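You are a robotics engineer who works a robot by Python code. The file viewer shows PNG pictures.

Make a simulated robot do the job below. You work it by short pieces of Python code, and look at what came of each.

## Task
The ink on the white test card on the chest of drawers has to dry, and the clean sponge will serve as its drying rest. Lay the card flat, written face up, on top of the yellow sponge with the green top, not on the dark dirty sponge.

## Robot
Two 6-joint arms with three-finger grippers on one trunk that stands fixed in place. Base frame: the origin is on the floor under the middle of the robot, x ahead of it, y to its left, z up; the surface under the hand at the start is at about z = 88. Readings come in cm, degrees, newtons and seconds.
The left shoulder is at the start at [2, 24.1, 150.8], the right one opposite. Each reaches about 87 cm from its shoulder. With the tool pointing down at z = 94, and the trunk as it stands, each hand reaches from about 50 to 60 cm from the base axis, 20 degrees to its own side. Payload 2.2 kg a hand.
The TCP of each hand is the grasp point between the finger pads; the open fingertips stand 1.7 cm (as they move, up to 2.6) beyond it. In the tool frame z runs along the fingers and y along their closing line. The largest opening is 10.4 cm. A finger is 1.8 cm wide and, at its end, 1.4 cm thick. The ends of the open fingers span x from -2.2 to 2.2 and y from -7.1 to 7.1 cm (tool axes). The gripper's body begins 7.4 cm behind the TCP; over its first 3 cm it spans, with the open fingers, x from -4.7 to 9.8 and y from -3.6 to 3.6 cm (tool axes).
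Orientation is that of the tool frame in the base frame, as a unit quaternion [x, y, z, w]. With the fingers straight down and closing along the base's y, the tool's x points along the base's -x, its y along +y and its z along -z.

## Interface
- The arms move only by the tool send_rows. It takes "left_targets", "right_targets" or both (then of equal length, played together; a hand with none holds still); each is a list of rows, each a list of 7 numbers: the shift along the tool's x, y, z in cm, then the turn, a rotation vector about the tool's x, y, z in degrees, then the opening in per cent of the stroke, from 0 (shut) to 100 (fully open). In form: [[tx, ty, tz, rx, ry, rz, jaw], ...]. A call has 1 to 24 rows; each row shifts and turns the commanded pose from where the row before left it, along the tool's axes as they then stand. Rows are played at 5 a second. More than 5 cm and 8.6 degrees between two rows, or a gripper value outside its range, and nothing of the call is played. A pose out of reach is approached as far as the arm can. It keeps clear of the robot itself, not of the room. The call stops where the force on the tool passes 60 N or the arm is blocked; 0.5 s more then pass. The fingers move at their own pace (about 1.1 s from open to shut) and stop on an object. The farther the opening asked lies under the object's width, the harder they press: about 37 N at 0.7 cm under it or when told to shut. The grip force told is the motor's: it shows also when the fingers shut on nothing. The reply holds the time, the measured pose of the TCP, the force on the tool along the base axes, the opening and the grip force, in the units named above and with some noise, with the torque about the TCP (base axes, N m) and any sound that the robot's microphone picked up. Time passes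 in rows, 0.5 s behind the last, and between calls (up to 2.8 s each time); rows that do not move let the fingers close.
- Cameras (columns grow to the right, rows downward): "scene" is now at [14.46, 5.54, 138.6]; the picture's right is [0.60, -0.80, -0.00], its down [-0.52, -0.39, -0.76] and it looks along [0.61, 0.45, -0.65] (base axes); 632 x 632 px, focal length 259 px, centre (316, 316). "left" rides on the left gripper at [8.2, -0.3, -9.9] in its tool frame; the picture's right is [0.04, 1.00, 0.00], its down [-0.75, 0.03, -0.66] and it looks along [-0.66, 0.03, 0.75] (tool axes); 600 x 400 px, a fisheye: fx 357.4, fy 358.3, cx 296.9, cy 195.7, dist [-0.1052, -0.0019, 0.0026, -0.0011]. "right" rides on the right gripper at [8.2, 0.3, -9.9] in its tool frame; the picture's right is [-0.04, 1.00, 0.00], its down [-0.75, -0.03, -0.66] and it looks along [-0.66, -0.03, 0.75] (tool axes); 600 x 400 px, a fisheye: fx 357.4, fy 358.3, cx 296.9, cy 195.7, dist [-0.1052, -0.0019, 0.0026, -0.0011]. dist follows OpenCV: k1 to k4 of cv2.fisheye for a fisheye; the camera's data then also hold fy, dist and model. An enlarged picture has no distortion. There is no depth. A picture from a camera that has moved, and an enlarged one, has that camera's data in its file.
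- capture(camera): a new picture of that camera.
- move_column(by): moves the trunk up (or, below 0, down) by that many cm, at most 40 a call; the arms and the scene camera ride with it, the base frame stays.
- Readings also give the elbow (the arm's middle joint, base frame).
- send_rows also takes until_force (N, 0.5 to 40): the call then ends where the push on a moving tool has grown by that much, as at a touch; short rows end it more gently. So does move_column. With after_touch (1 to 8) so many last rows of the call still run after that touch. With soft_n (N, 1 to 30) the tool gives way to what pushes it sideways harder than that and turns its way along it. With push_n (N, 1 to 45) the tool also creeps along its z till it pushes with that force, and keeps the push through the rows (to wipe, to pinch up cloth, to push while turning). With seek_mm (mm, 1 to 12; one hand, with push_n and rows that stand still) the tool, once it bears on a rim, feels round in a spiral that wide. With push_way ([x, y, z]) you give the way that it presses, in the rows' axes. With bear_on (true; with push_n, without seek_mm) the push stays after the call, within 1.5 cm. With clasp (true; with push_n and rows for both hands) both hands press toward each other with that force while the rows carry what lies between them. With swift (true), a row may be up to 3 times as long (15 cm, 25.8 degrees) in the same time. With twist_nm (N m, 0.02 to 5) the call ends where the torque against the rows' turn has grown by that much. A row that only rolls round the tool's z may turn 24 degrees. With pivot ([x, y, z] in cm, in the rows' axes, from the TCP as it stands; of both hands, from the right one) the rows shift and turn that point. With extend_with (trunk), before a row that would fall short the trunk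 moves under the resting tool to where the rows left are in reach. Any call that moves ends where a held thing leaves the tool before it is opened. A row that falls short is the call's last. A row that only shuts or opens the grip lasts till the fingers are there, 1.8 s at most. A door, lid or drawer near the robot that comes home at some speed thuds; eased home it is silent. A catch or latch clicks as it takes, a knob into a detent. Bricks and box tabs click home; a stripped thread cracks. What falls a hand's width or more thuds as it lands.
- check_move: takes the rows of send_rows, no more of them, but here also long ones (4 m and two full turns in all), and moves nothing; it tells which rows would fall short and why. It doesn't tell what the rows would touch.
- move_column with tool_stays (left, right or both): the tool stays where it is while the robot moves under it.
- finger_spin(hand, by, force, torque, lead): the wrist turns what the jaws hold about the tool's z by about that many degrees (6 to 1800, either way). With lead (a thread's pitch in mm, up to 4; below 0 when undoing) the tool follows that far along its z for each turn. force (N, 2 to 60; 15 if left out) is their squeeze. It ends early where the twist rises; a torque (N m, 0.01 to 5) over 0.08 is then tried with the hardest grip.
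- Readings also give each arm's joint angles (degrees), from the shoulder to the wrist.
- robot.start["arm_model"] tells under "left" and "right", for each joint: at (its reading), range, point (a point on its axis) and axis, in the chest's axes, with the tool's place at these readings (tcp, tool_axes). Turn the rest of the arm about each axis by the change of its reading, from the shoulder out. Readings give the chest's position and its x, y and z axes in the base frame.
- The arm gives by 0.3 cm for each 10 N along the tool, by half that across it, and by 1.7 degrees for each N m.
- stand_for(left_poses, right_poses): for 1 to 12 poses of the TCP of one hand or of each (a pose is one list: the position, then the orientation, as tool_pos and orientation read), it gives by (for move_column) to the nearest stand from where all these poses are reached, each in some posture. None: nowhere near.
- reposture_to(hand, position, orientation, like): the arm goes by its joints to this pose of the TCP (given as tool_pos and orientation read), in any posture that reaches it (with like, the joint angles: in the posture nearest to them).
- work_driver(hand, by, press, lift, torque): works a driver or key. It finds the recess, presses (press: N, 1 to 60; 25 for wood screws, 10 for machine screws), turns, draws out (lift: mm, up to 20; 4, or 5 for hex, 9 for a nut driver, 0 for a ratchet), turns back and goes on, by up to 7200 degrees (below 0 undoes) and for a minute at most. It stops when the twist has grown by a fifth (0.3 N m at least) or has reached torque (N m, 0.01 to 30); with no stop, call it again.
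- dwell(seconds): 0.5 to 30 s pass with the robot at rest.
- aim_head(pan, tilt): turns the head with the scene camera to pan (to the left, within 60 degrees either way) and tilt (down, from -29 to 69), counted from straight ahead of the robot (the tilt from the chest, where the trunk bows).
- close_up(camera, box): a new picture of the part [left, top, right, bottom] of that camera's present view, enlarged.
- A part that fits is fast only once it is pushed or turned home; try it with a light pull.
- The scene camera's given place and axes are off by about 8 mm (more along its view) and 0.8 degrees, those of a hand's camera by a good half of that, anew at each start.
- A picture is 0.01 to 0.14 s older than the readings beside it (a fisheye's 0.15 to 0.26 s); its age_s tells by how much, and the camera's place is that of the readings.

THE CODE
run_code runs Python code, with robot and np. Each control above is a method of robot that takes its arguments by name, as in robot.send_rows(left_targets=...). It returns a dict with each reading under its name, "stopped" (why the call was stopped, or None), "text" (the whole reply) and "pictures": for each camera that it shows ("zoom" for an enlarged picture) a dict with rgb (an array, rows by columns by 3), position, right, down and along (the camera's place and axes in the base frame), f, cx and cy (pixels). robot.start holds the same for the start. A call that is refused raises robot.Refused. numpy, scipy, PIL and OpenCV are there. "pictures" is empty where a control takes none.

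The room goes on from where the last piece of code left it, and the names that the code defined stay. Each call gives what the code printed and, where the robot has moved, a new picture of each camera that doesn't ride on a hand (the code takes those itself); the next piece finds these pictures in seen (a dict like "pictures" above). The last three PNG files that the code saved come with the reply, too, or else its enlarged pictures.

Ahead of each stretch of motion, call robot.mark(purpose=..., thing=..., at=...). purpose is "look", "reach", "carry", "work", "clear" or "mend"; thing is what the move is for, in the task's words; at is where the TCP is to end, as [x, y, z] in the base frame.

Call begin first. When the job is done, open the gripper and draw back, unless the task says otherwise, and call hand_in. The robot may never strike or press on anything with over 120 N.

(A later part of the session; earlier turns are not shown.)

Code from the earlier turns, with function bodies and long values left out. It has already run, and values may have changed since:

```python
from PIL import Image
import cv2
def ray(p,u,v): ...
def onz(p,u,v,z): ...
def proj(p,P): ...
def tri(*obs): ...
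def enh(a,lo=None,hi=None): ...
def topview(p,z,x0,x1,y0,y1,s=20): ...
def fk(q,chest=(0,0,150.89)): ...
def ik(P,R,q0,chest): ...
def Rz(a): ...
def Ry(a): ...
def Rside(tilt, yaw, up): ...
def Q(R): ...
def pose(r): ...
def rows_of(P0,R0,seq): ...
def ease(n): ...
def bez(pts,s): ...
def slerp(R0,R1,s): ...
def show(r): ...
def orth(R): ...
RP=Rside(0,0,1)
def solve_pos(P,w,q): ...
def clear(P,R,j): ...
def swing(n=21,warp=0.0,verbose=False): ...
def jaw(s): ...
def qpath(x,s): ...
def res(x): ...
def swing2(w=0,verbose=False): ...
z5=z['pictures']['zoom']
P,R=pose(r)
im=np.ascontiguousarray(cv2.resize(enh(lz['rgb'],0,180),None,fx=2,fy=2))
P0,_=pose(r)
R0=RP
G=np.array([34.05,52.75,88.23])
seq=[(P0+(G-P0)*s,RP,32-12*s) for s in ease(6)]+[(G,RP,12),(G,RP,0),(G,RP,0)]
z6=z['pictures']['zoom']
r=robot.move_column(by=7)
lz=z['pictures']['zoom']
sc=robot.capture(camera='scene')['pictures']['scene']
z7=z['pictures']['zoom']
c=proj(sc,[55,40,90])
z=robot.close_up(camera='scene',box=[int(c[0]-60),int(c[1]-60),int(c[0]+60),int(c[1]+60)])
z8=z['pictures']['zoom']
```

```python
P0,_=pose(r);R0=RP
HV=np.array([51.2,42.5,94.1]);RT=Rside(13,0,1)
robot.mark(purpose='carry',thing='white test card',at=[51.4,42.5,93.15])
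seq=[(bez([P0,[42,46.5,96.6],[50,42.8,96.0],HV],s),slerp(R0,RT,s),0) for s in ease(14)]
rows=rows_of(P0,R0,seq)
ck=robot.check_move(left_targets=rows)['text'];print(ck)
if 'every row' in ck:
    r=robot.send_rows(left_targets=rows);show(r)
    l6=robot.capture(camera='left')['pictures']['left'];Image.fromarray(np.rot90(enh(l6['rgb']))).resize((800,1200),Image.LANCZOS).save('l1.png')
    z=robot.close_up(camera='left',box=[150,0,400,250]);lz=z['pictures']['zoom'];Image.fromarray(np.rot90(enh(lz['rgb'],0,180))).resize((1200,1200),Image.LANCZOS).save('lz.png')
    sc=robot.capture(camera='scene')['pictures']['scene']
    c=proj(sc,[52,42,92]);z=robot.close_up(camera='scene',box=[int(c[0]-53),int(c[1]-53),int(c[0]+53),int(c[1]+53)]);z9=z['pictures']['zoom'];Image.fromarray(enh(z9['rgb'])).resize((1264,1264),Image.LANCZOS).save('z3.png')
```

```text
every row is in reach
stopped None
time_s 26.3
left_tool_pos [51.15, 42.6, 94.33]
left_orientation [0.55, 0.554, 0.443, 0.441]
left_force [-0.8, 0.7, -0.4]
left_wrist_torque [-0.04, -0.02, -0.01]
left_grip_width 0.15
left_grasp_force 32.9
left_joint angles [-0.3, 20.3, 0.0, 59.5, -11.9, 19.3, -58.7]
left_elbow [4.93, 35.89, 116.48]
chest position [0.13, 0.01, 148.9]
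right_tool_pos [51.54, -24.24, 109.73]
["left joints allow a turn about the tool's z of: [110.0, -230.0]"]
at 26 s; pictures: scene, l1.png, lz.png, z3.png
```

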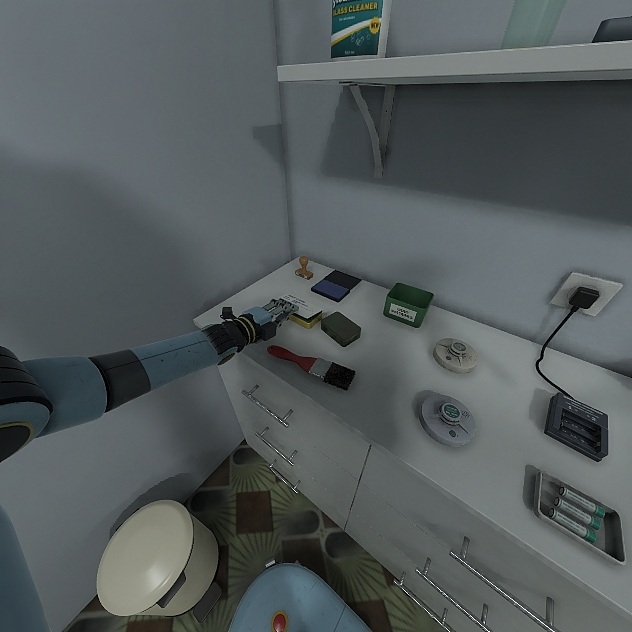

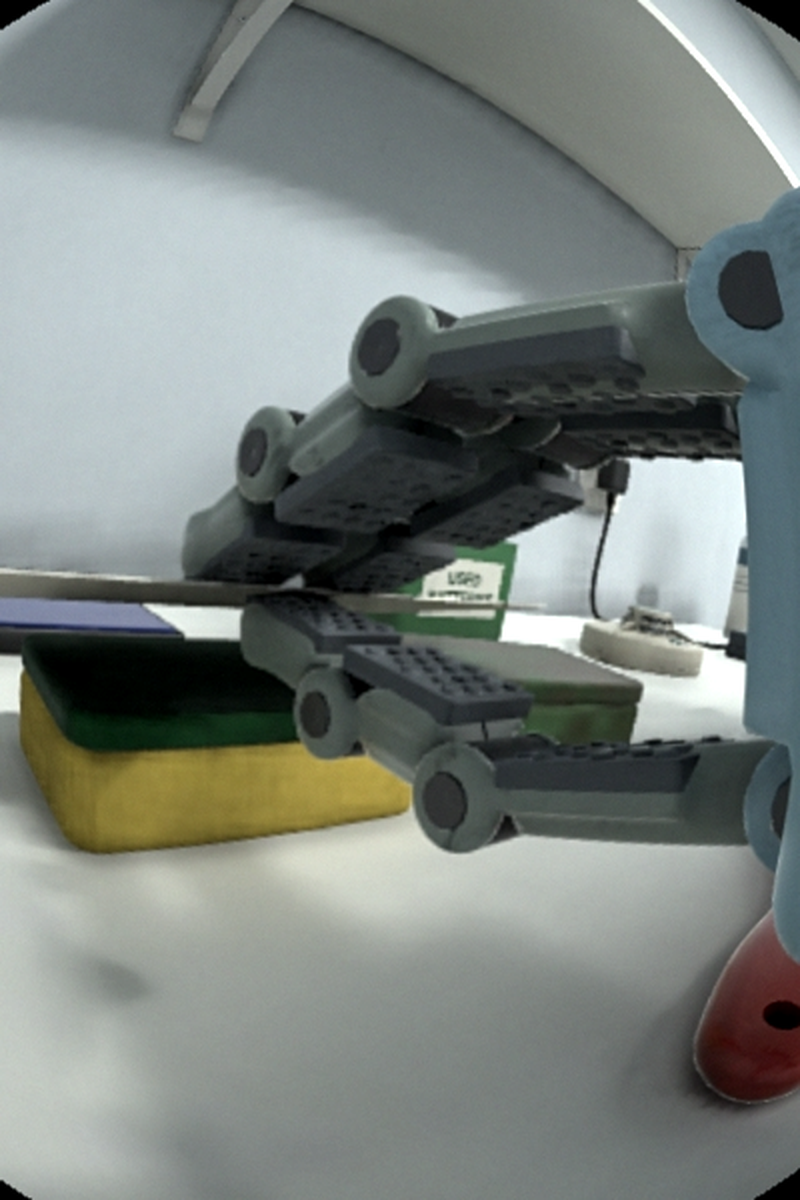

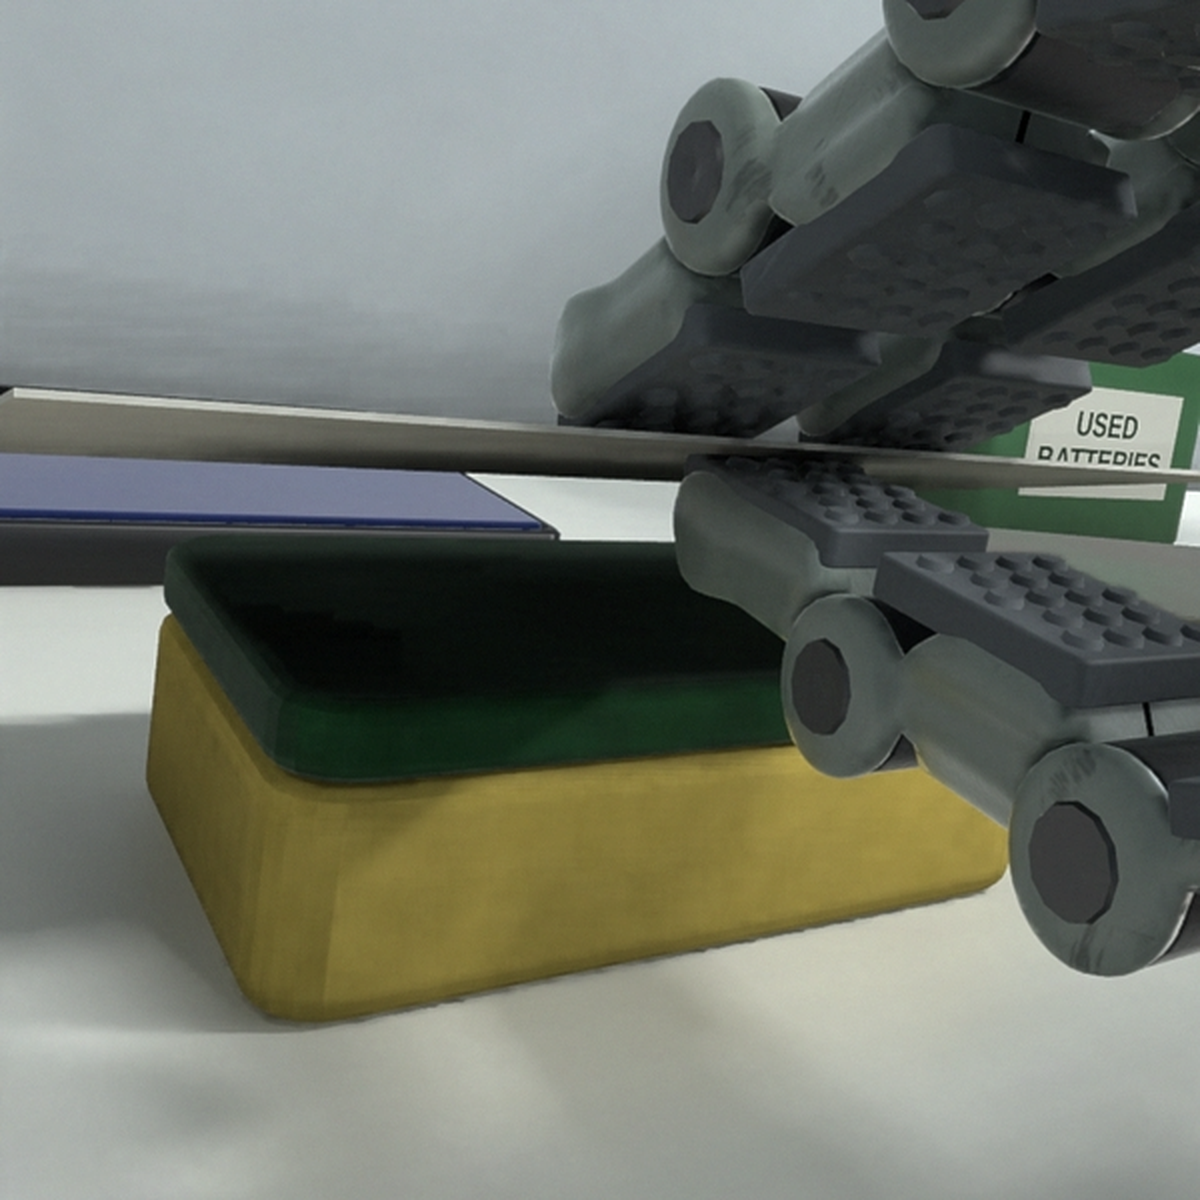

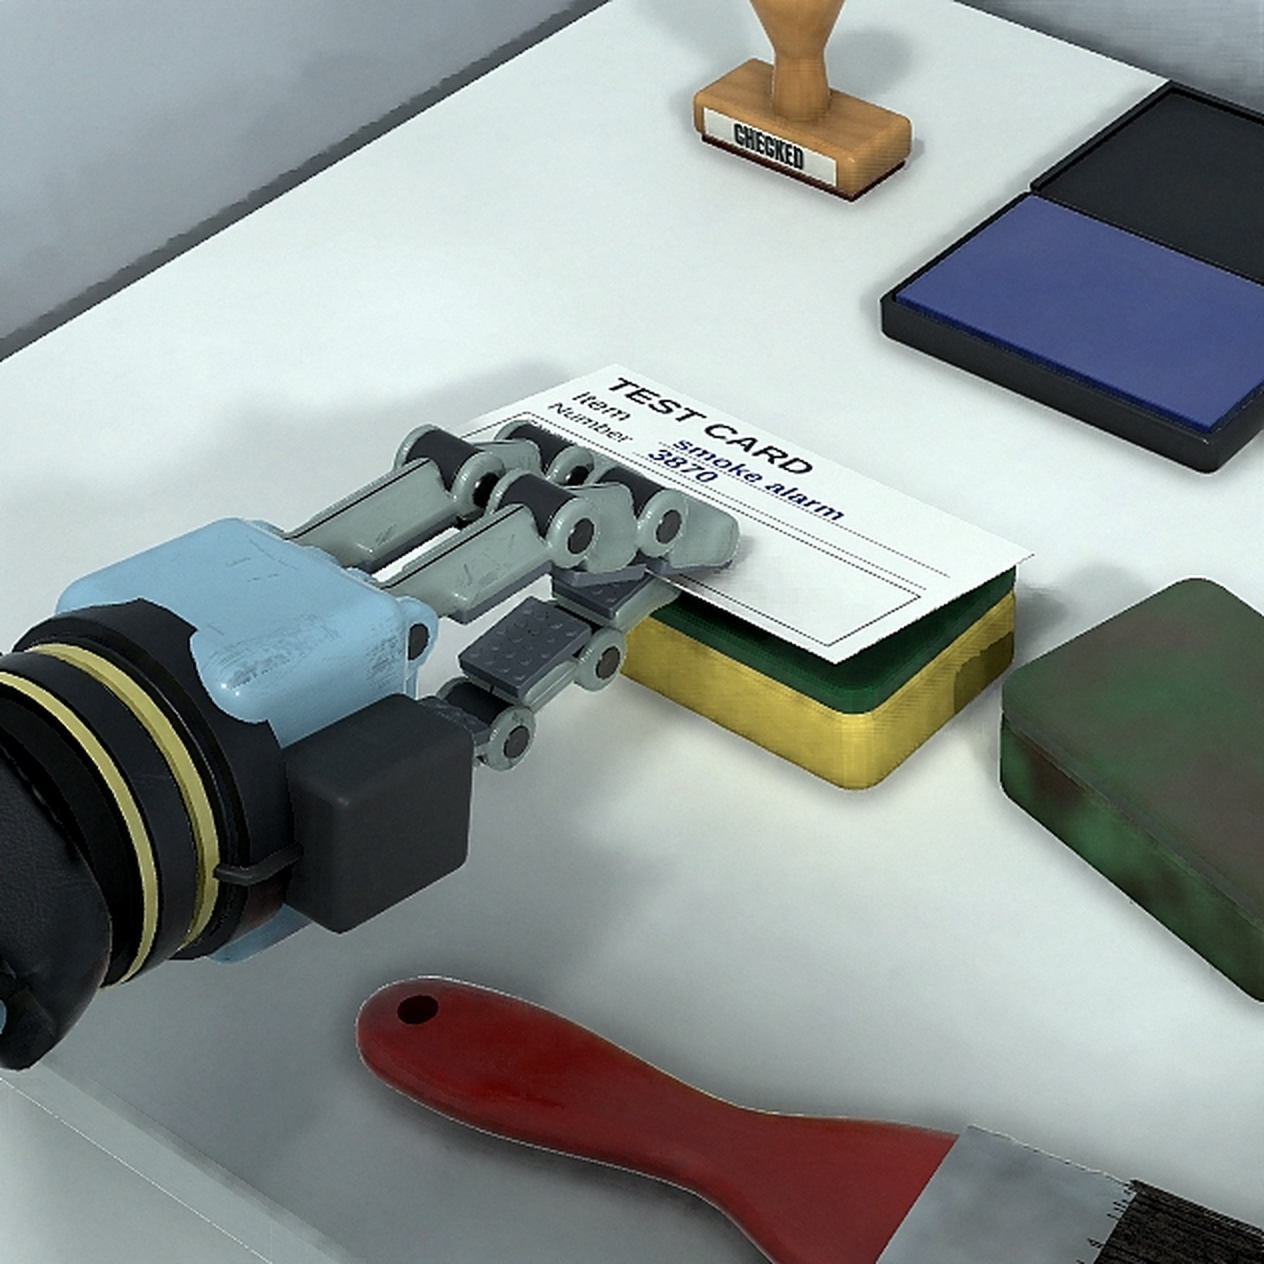

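```python
P,R=pose(r)
cn=P+R@[-6.28,0.03,0.65];cf=P+R@[-6.28,-0.12,8.2];cl=P+R@[6.28,-0.12,8.2]
print('pred',cn,cf,cl)
print('scene',onz(z9,836/2,663/2,cn[2]-.17),onz(z9,1034/2,554/2,cf[2]-.17),onz(z9,615/2,364/2,cl[2]-.17))
print('sponge near bottom',onz(z9,700/2,717/2,88),onz(z9,820/2,779/2,88),'right bottom',onz(z9,950/2,727/2,88),'green/yellow',onz(z9,760/2,679/2,90.3))
def un(u,v): return (1199-v)/2,u/2   # rotated 2x picture -> lz pixel
for uv in ((400,1010),(900,907)): print('hand near bottom',onz(lz,*un(*uv),88.36))
for xs in (53.75,54.0):
  for uv in ((450,690),(750,672),(450,776),(750,748),(400,1010),(900,907)):
    o,d=ray(lz,*un(*uv));print(xs,uv,o+d*(xs-o[0])/d[0])
print('left bottom',onz(lz,*un(200,900),88.36),'far top',onz(lz,*un(450,539),91.4))
```

```text
pred [51.83 36.32 94.23] [59.16 36.37 92.43] [59.09 48.93 92.41]
scene [52.05 36.29 94.06] [59.28 36.29 92.26] [59.16 48.83 92.24]
sponge near bottom [53.98 42.03 88.  ] [54.   38.46 88.  ] right bottom [57.2  37.12 88.  ] green/yellow [53.9  40.04 90.3 ]
hand near bottom [53.34 46.09 88.36]
hand near bottom [53.34 40.01 88.36]
53.75 (450, 690) [53.75 45.85 91.42]
53.75 (750, 672) [53.75 42.49 91.43]
53.75 (450, 776) [53.75 45.74 90.53]
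53.75 (750, 748) [53.75 42.33 90.51]
53.75 (400, 1010) [53.75 45.94 88.09]
53.75 (900, 907) [53.75 39.65 88.09]
54.0 (450, 690) [54.   45.75 91.33]
54.0 (750, 672) [54.   42.33 91.34]
54.0 (450, 776) [54.   45.64 90.42]
54.0 (750, 748) [54.   42.16 90.4 ]
54.0 (400, 1010) [54.   45.84 87.93]
54.0 (900, 907) [54.   39.43 87.93]
left bottom [56.1  47.29 88.36] far top [59.72 43.79 91.4 ]
at 26 s; pictures: none, as the robot has not moved
```

```python
P0,_=pose(r)
F=np.array([51.45,42.6,93.3])
robot.mark(purpose='carry',thing='white test card',at=F.tolist())
seq=[(P0+(F-P0)*s,RT,0) for s in ease(4)]+[(F,RT,j) for j in (0,12,18,24,30,36,43)]
r=robot.send_rows(left_targets=rows_of(P0,RT,seq));show(r)
l6=robot.capture(camera='left')['pictures']['left'];Image.fromarray(np.rot90(enh(l6['rgb']))).resize((800,1200),Image.LANCZOS).save('l1.png')
z=robot.close_up(camera='left',box=[150,0,400,250]);lz=z['pictures']['zoom'];Image.fromarray(np.rot90(enh(lz['rgb'],0,180))).resize((1200,1200),Image.LANCZOS).save('lz.png')
z=robot.close_up(camera='scene',box=[int(c[0]-53),int(c[1]-53),int(c[0]+53),int(c[1]+53)]);z10=z['pictures']['zoom'];Image.fromarray(enh(z10['rgb'])).resize((1264,1264),Image.LANCZOS).save('z3.png')
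```

```text
stopped None
time_s 29.5
left_tool_pos [51.47, 42.64, 93.25]
left_orientation [0.551, 0.554, 0.442, 0.44]
left_force [-0.2, -0.5, 0.0]
left_wrist_torque [0.05, 0.04, 0.02]
left_grip_width 4.44
left_grasp_force 0.1
left_joint angles [1.6, 19.6, 0.0, 55.3, -12.2, 21.5, -59.5]
left_elbow [5.91, 35.52, 116.53]
chest position [0.14, 0.01, 148.9]
right_tool_pos [51.54, -24.24, 109.73]
["left joints allow a turn about the tool's z of: [110.0, -230.0]"]
at 30 s; pictures: scene, l1.png, lz.png, z3.png
```

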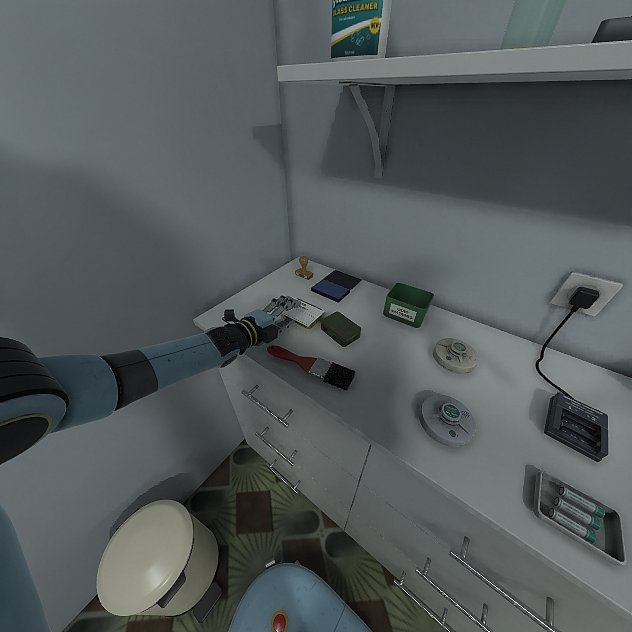

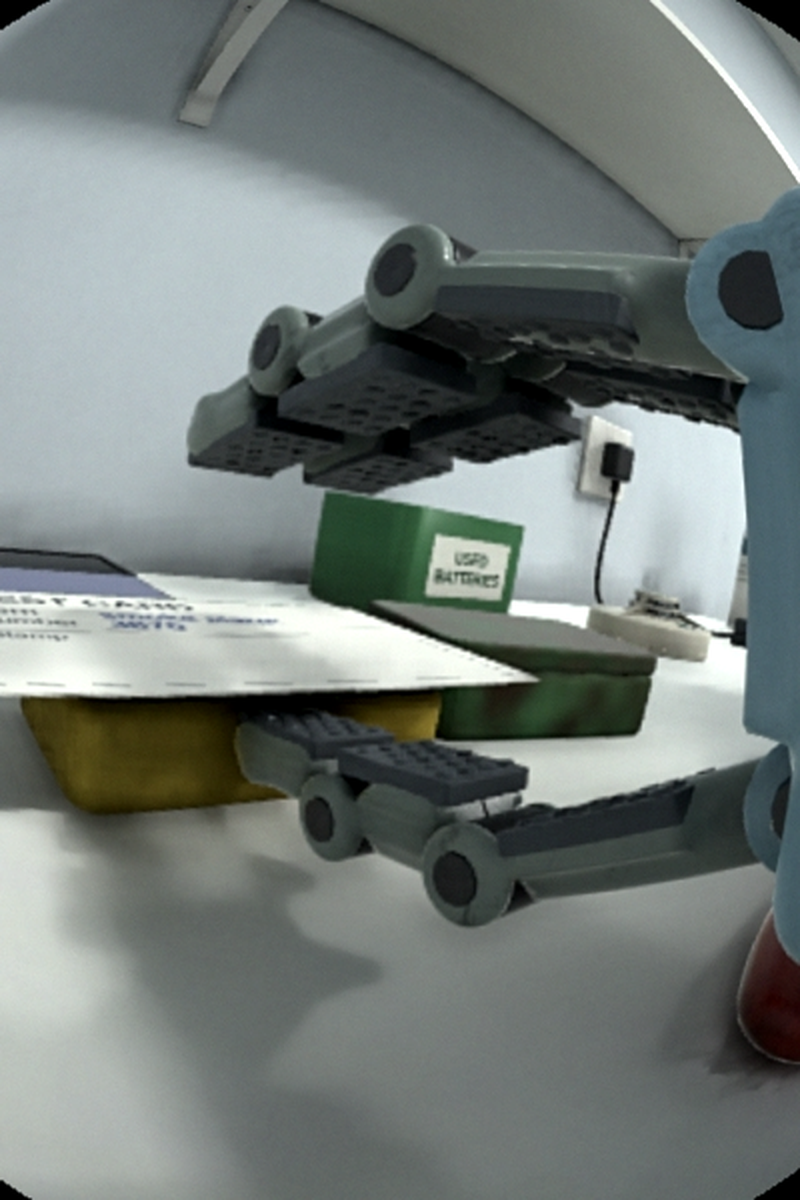

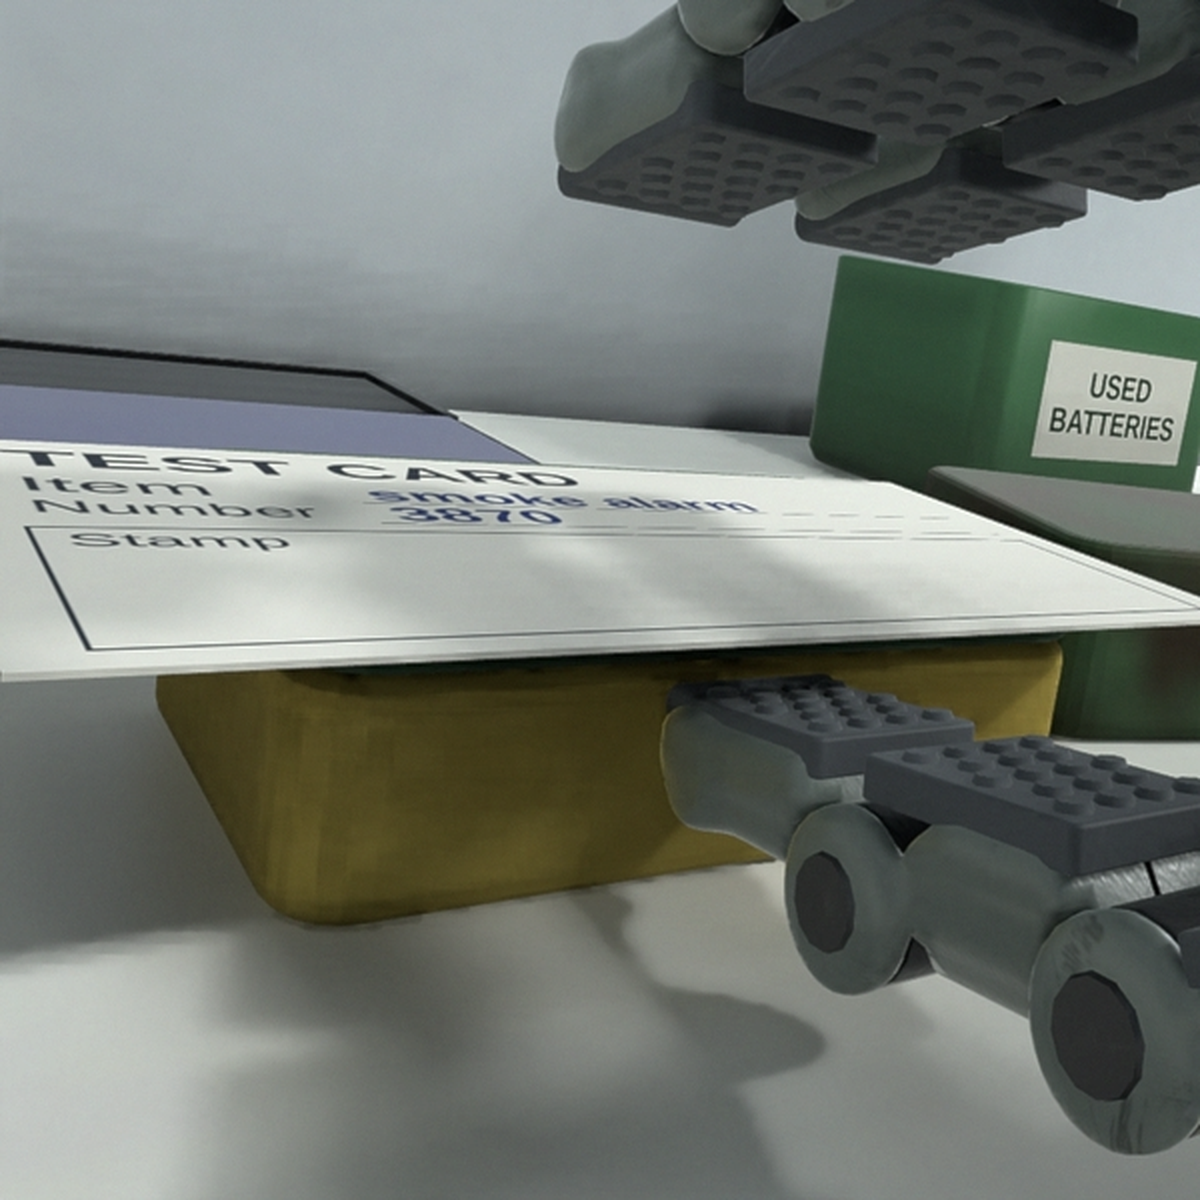

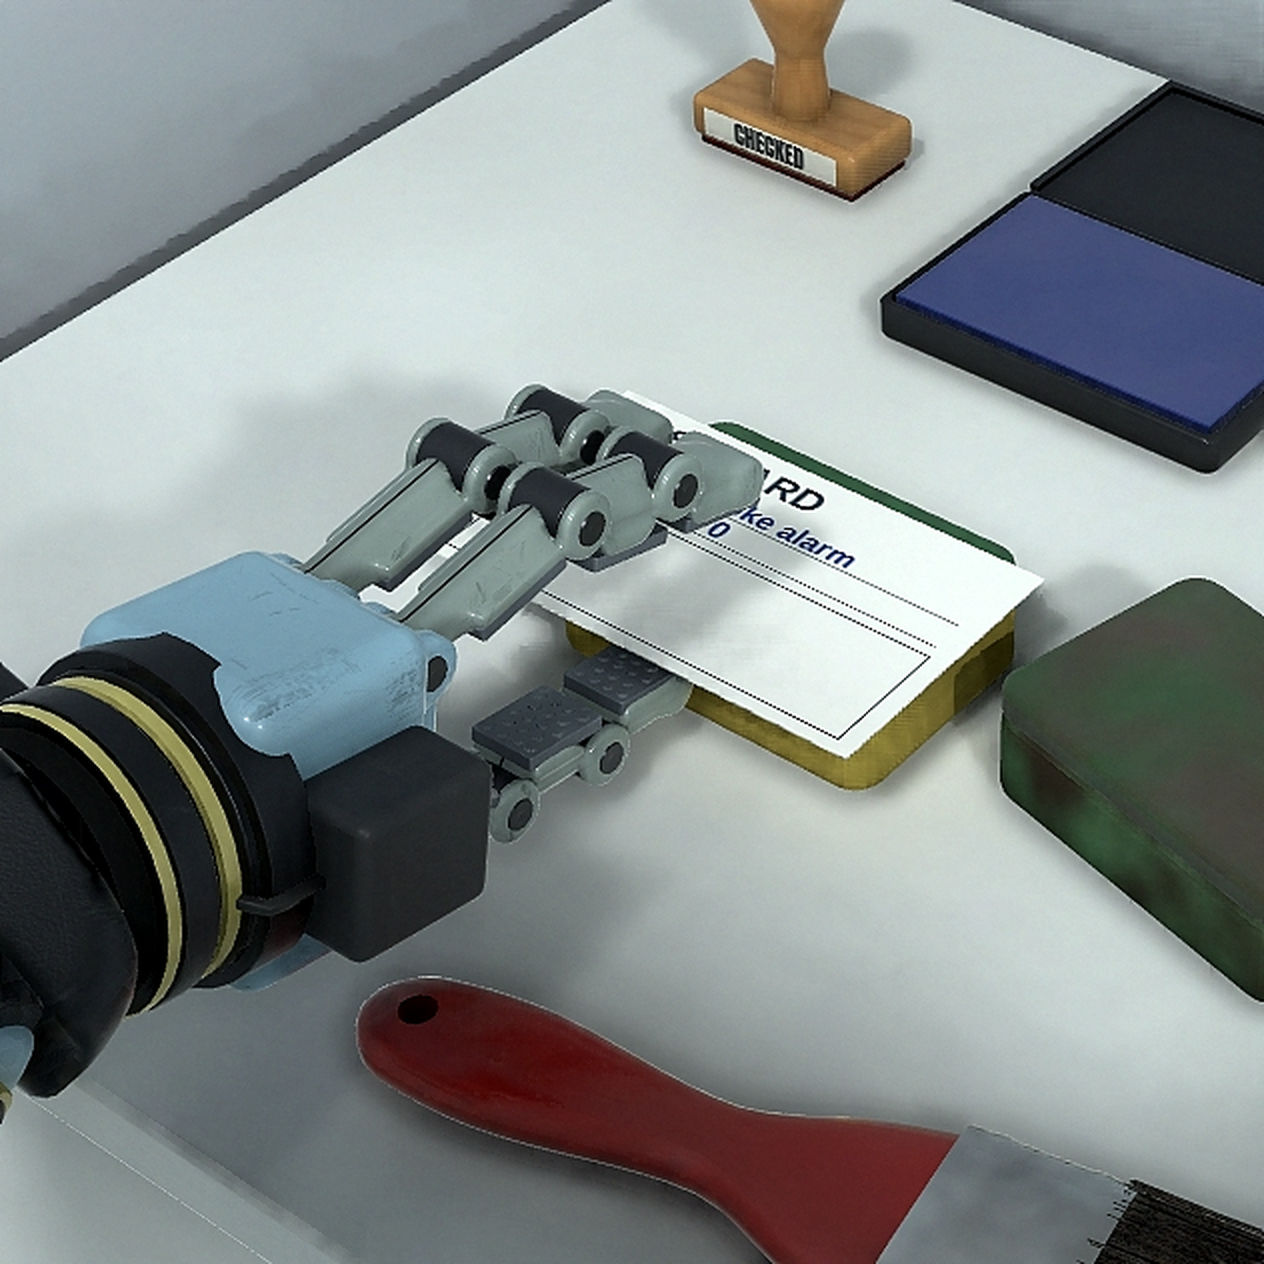

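```python
for zz in (91.1,):
    a=onz(z10,845/2,758/2,zz);b=onz(z10,1045/2,579/2,zz);d=onz(z10,627/2,391/2,zz)
    print(a,b,d,'centre',(a+d)/2,'sponge far edge',onz(z10,870/2,479/2,zz),'dirty',onz(z10,1003/2,692/2,zz))
P0,_=pose(r)
X=np.array([39.5,42.6,104.])
pts=[P0+[-.5,0,0],P0+[-1.3,0,.03],P0+[-2.2,0,.2]]
A=pts[-1]
pts+=[bez([A,A+[-3.3,0,1.2],X+[2.5,0,-3],X],s) for s in np.arange(1,10)/9]
js=[43,43,43,43,43,48,60,75,90,100,100,100]
seq=[(p_,RT,j) for p_,j in zip(pts,js)];rows=rows_of(P0,RT,seq)
for p_,j in zip(pts,js): print(p_,j,'low tip',p_+RT@[0,-j*.052,2.6])
print(robot.check_move(left_targets=rows)['text'])
```

```text
[52.32 36.34 91.1 ] [59.84 36.36 91.1 ] [59.61 48.94 91.1 ] centre [55.97 42.64 91.1 ] sponge far edge [60.41 41.9  91.1 ] dirty [56.09 34.85 91.1 ]
[50.97 42.64 93.25] 43 low tip [53.   42.64 90.49]
[50.17 42.64 93.28] 43 low tip [52.2  42.64 90.52]
[49.27 42.64 93.45] 43 low tip [51.3  42.64 90.69]
[48.15 42.64 94.03] 43 low tip [50.18 42.64 91.27]
[46.99 42.63 94.92] 43 low tip [49.02 42.63 92.16]
[45.83 42.63 96.05] 48 low tip [47.8  42.63 93.03]
[44.66 42.62 97.36] 60 low tip [46.49 42.62 93.73]
[43.52 42.62 98.76] 75 low tip [45.17 42.62 94.38]
[ 42.41  42.61 100.2 ] 90 low tip [43.89 42.61 95.05]
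[ 41.36  42.61 101.6 ] 100 low tip [42.72 42.61 95.95]
[ 40.38  42.6  102.89] 100 low tip [41.75 42.6  97.24]
[ 39.5  42.6 104. ] 100 low tip [40.86 42.6  98.35]
every row is in reach
at 30 s; pictures: scene
```

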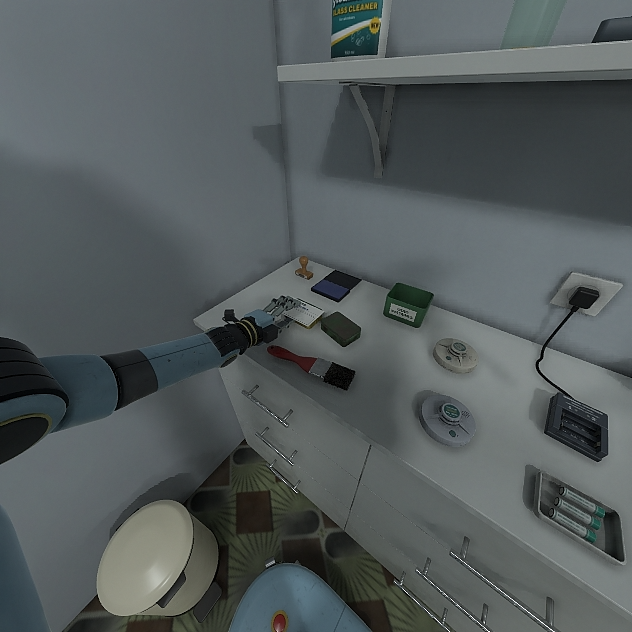

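```python
robot.mark(purpose='clear',thing='white test card',at=X.tolist())
r=robot.send_rows(left_targets=rows);show(r)
l7=robot.capture(camera='left')['pictures']['left'];Image.fromarray(np.rot90(enh(l7['rgb']))).resize((800,1200),Image.LANCZOS).save('l1.png')
z=robot.close_up(camera='scene',box=[185,245,385,405]);z12=z['pictures']['zoom'];Image.fromarray(topview(z12,88,32,76,22,72)).save('t1.png')
z=robot.close_up(camera='scene',box=[int(c[0]-53),int(c[1]-53),int(c[0]+53),int(c[1]+53)]);z11=z['pictures']['zoom'];Image.fromarray(enh(z11['rgb'])).resize((1264,1264),Image.LANCZOS).save('z3.png')
```

```text
stopped None
time_s 32.4
left_tool_pos [39.46, 42.56, 103.83]
left_orientation [0.553, 0.555, 0.44, 0.439]
left_force [1.1, -0.5, -0.1]
left_wrist_torque [0.01, -0.04, -0.02]
left_grip_width 10.37
left_grasp_force 0.0
left_joint angles [-30.2, 35.0, 0.0, 99.7, 66.3, 10.8, -122.0]
left_elbow [-9.26, 43.76, 123.06]
chest position [0.11, 0.02, 148.9]
right_tool_pos [51.51, -24.24, 109.74]
["left joints allow a turn about the tool's z of: [50.0, -300.0]"]
at 32 s; pictures: scene, l1.png, t1.png, z3.png
```

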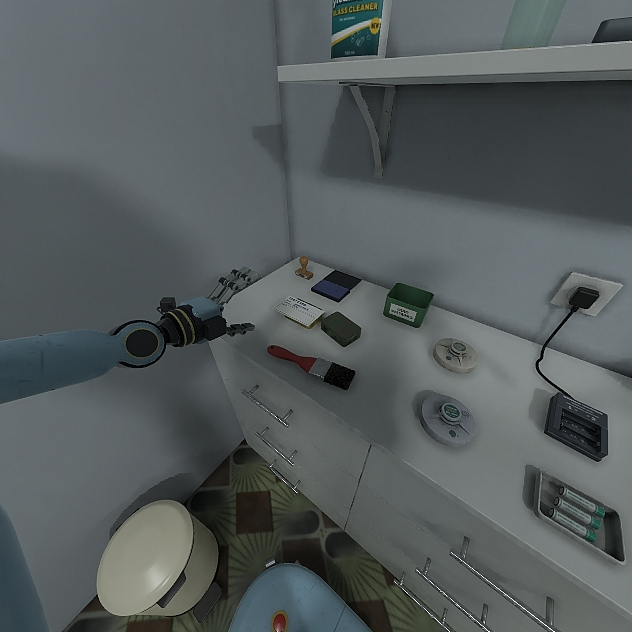

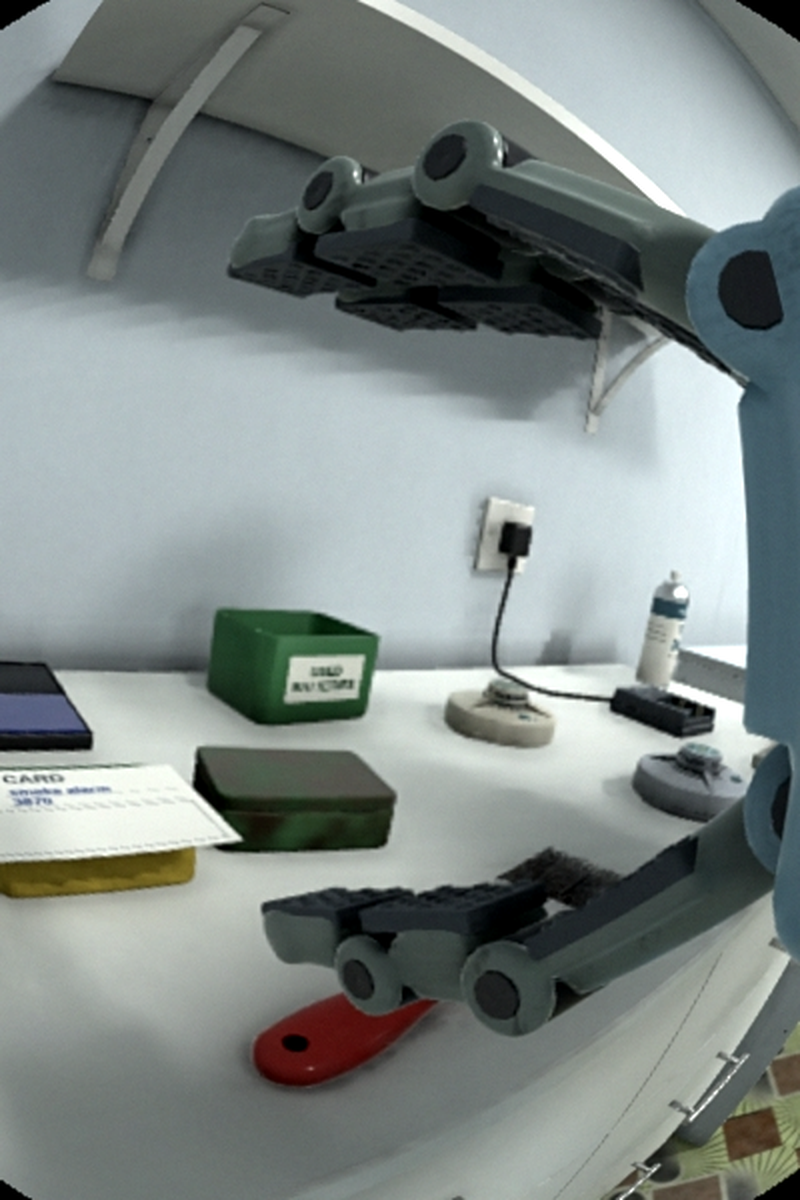

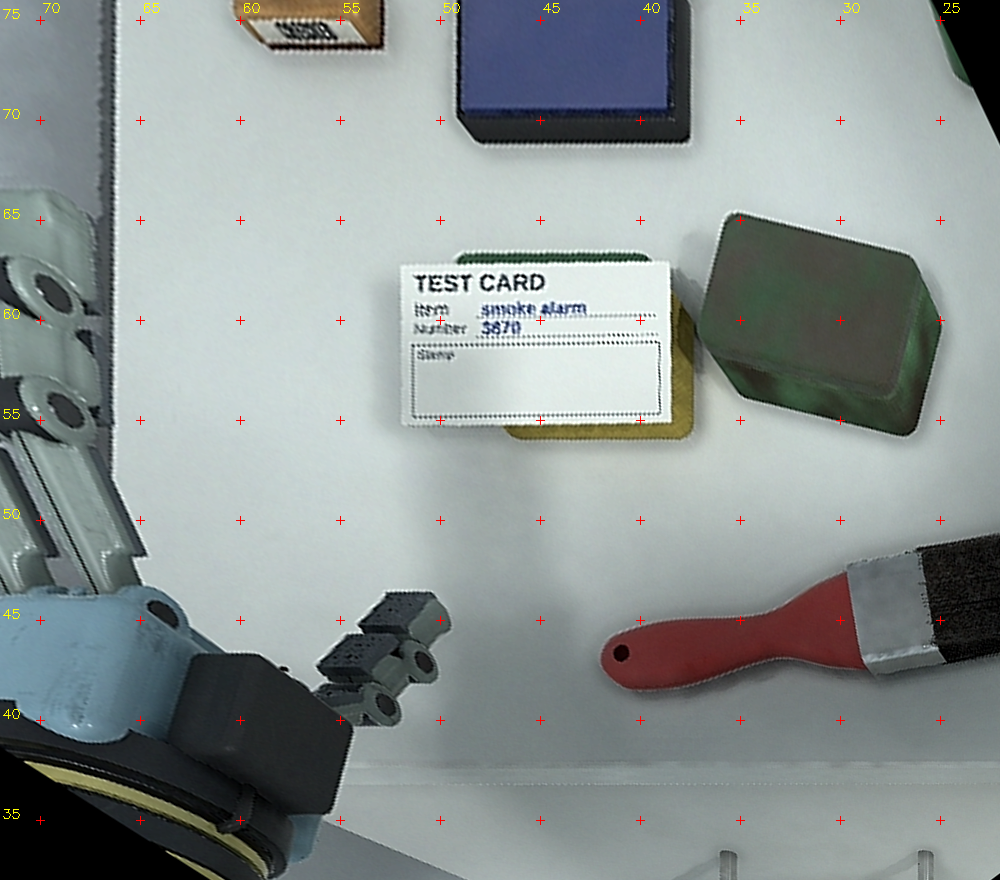

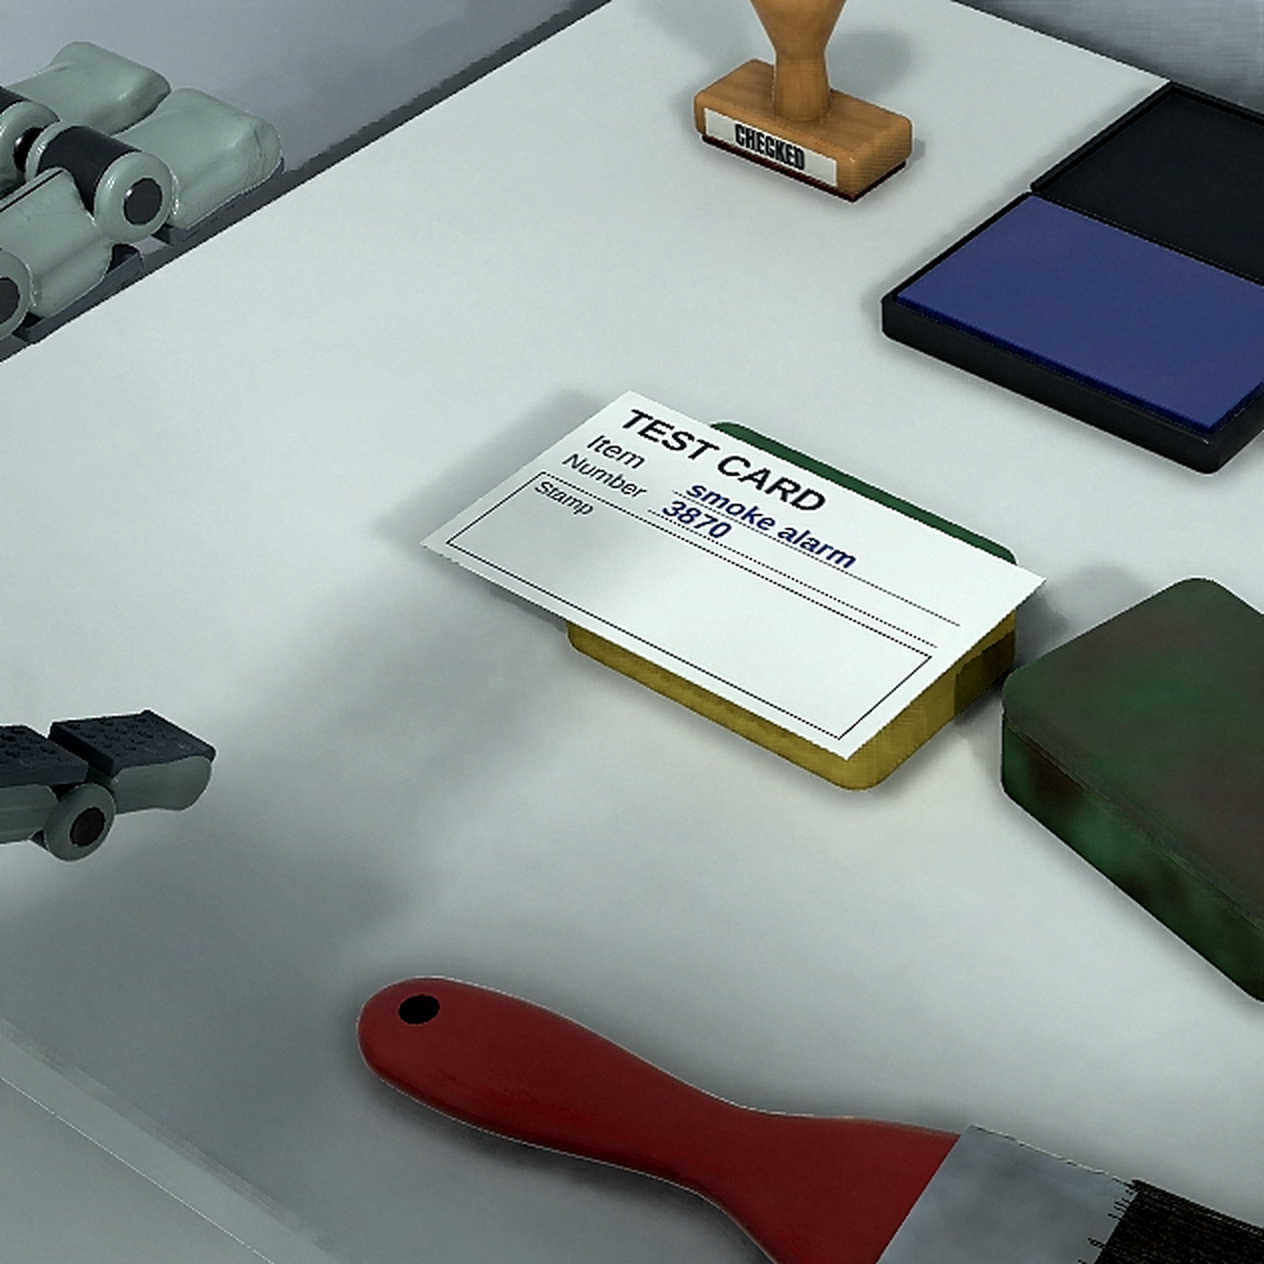

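Request:
hand_in()

```text
Handed in.
```

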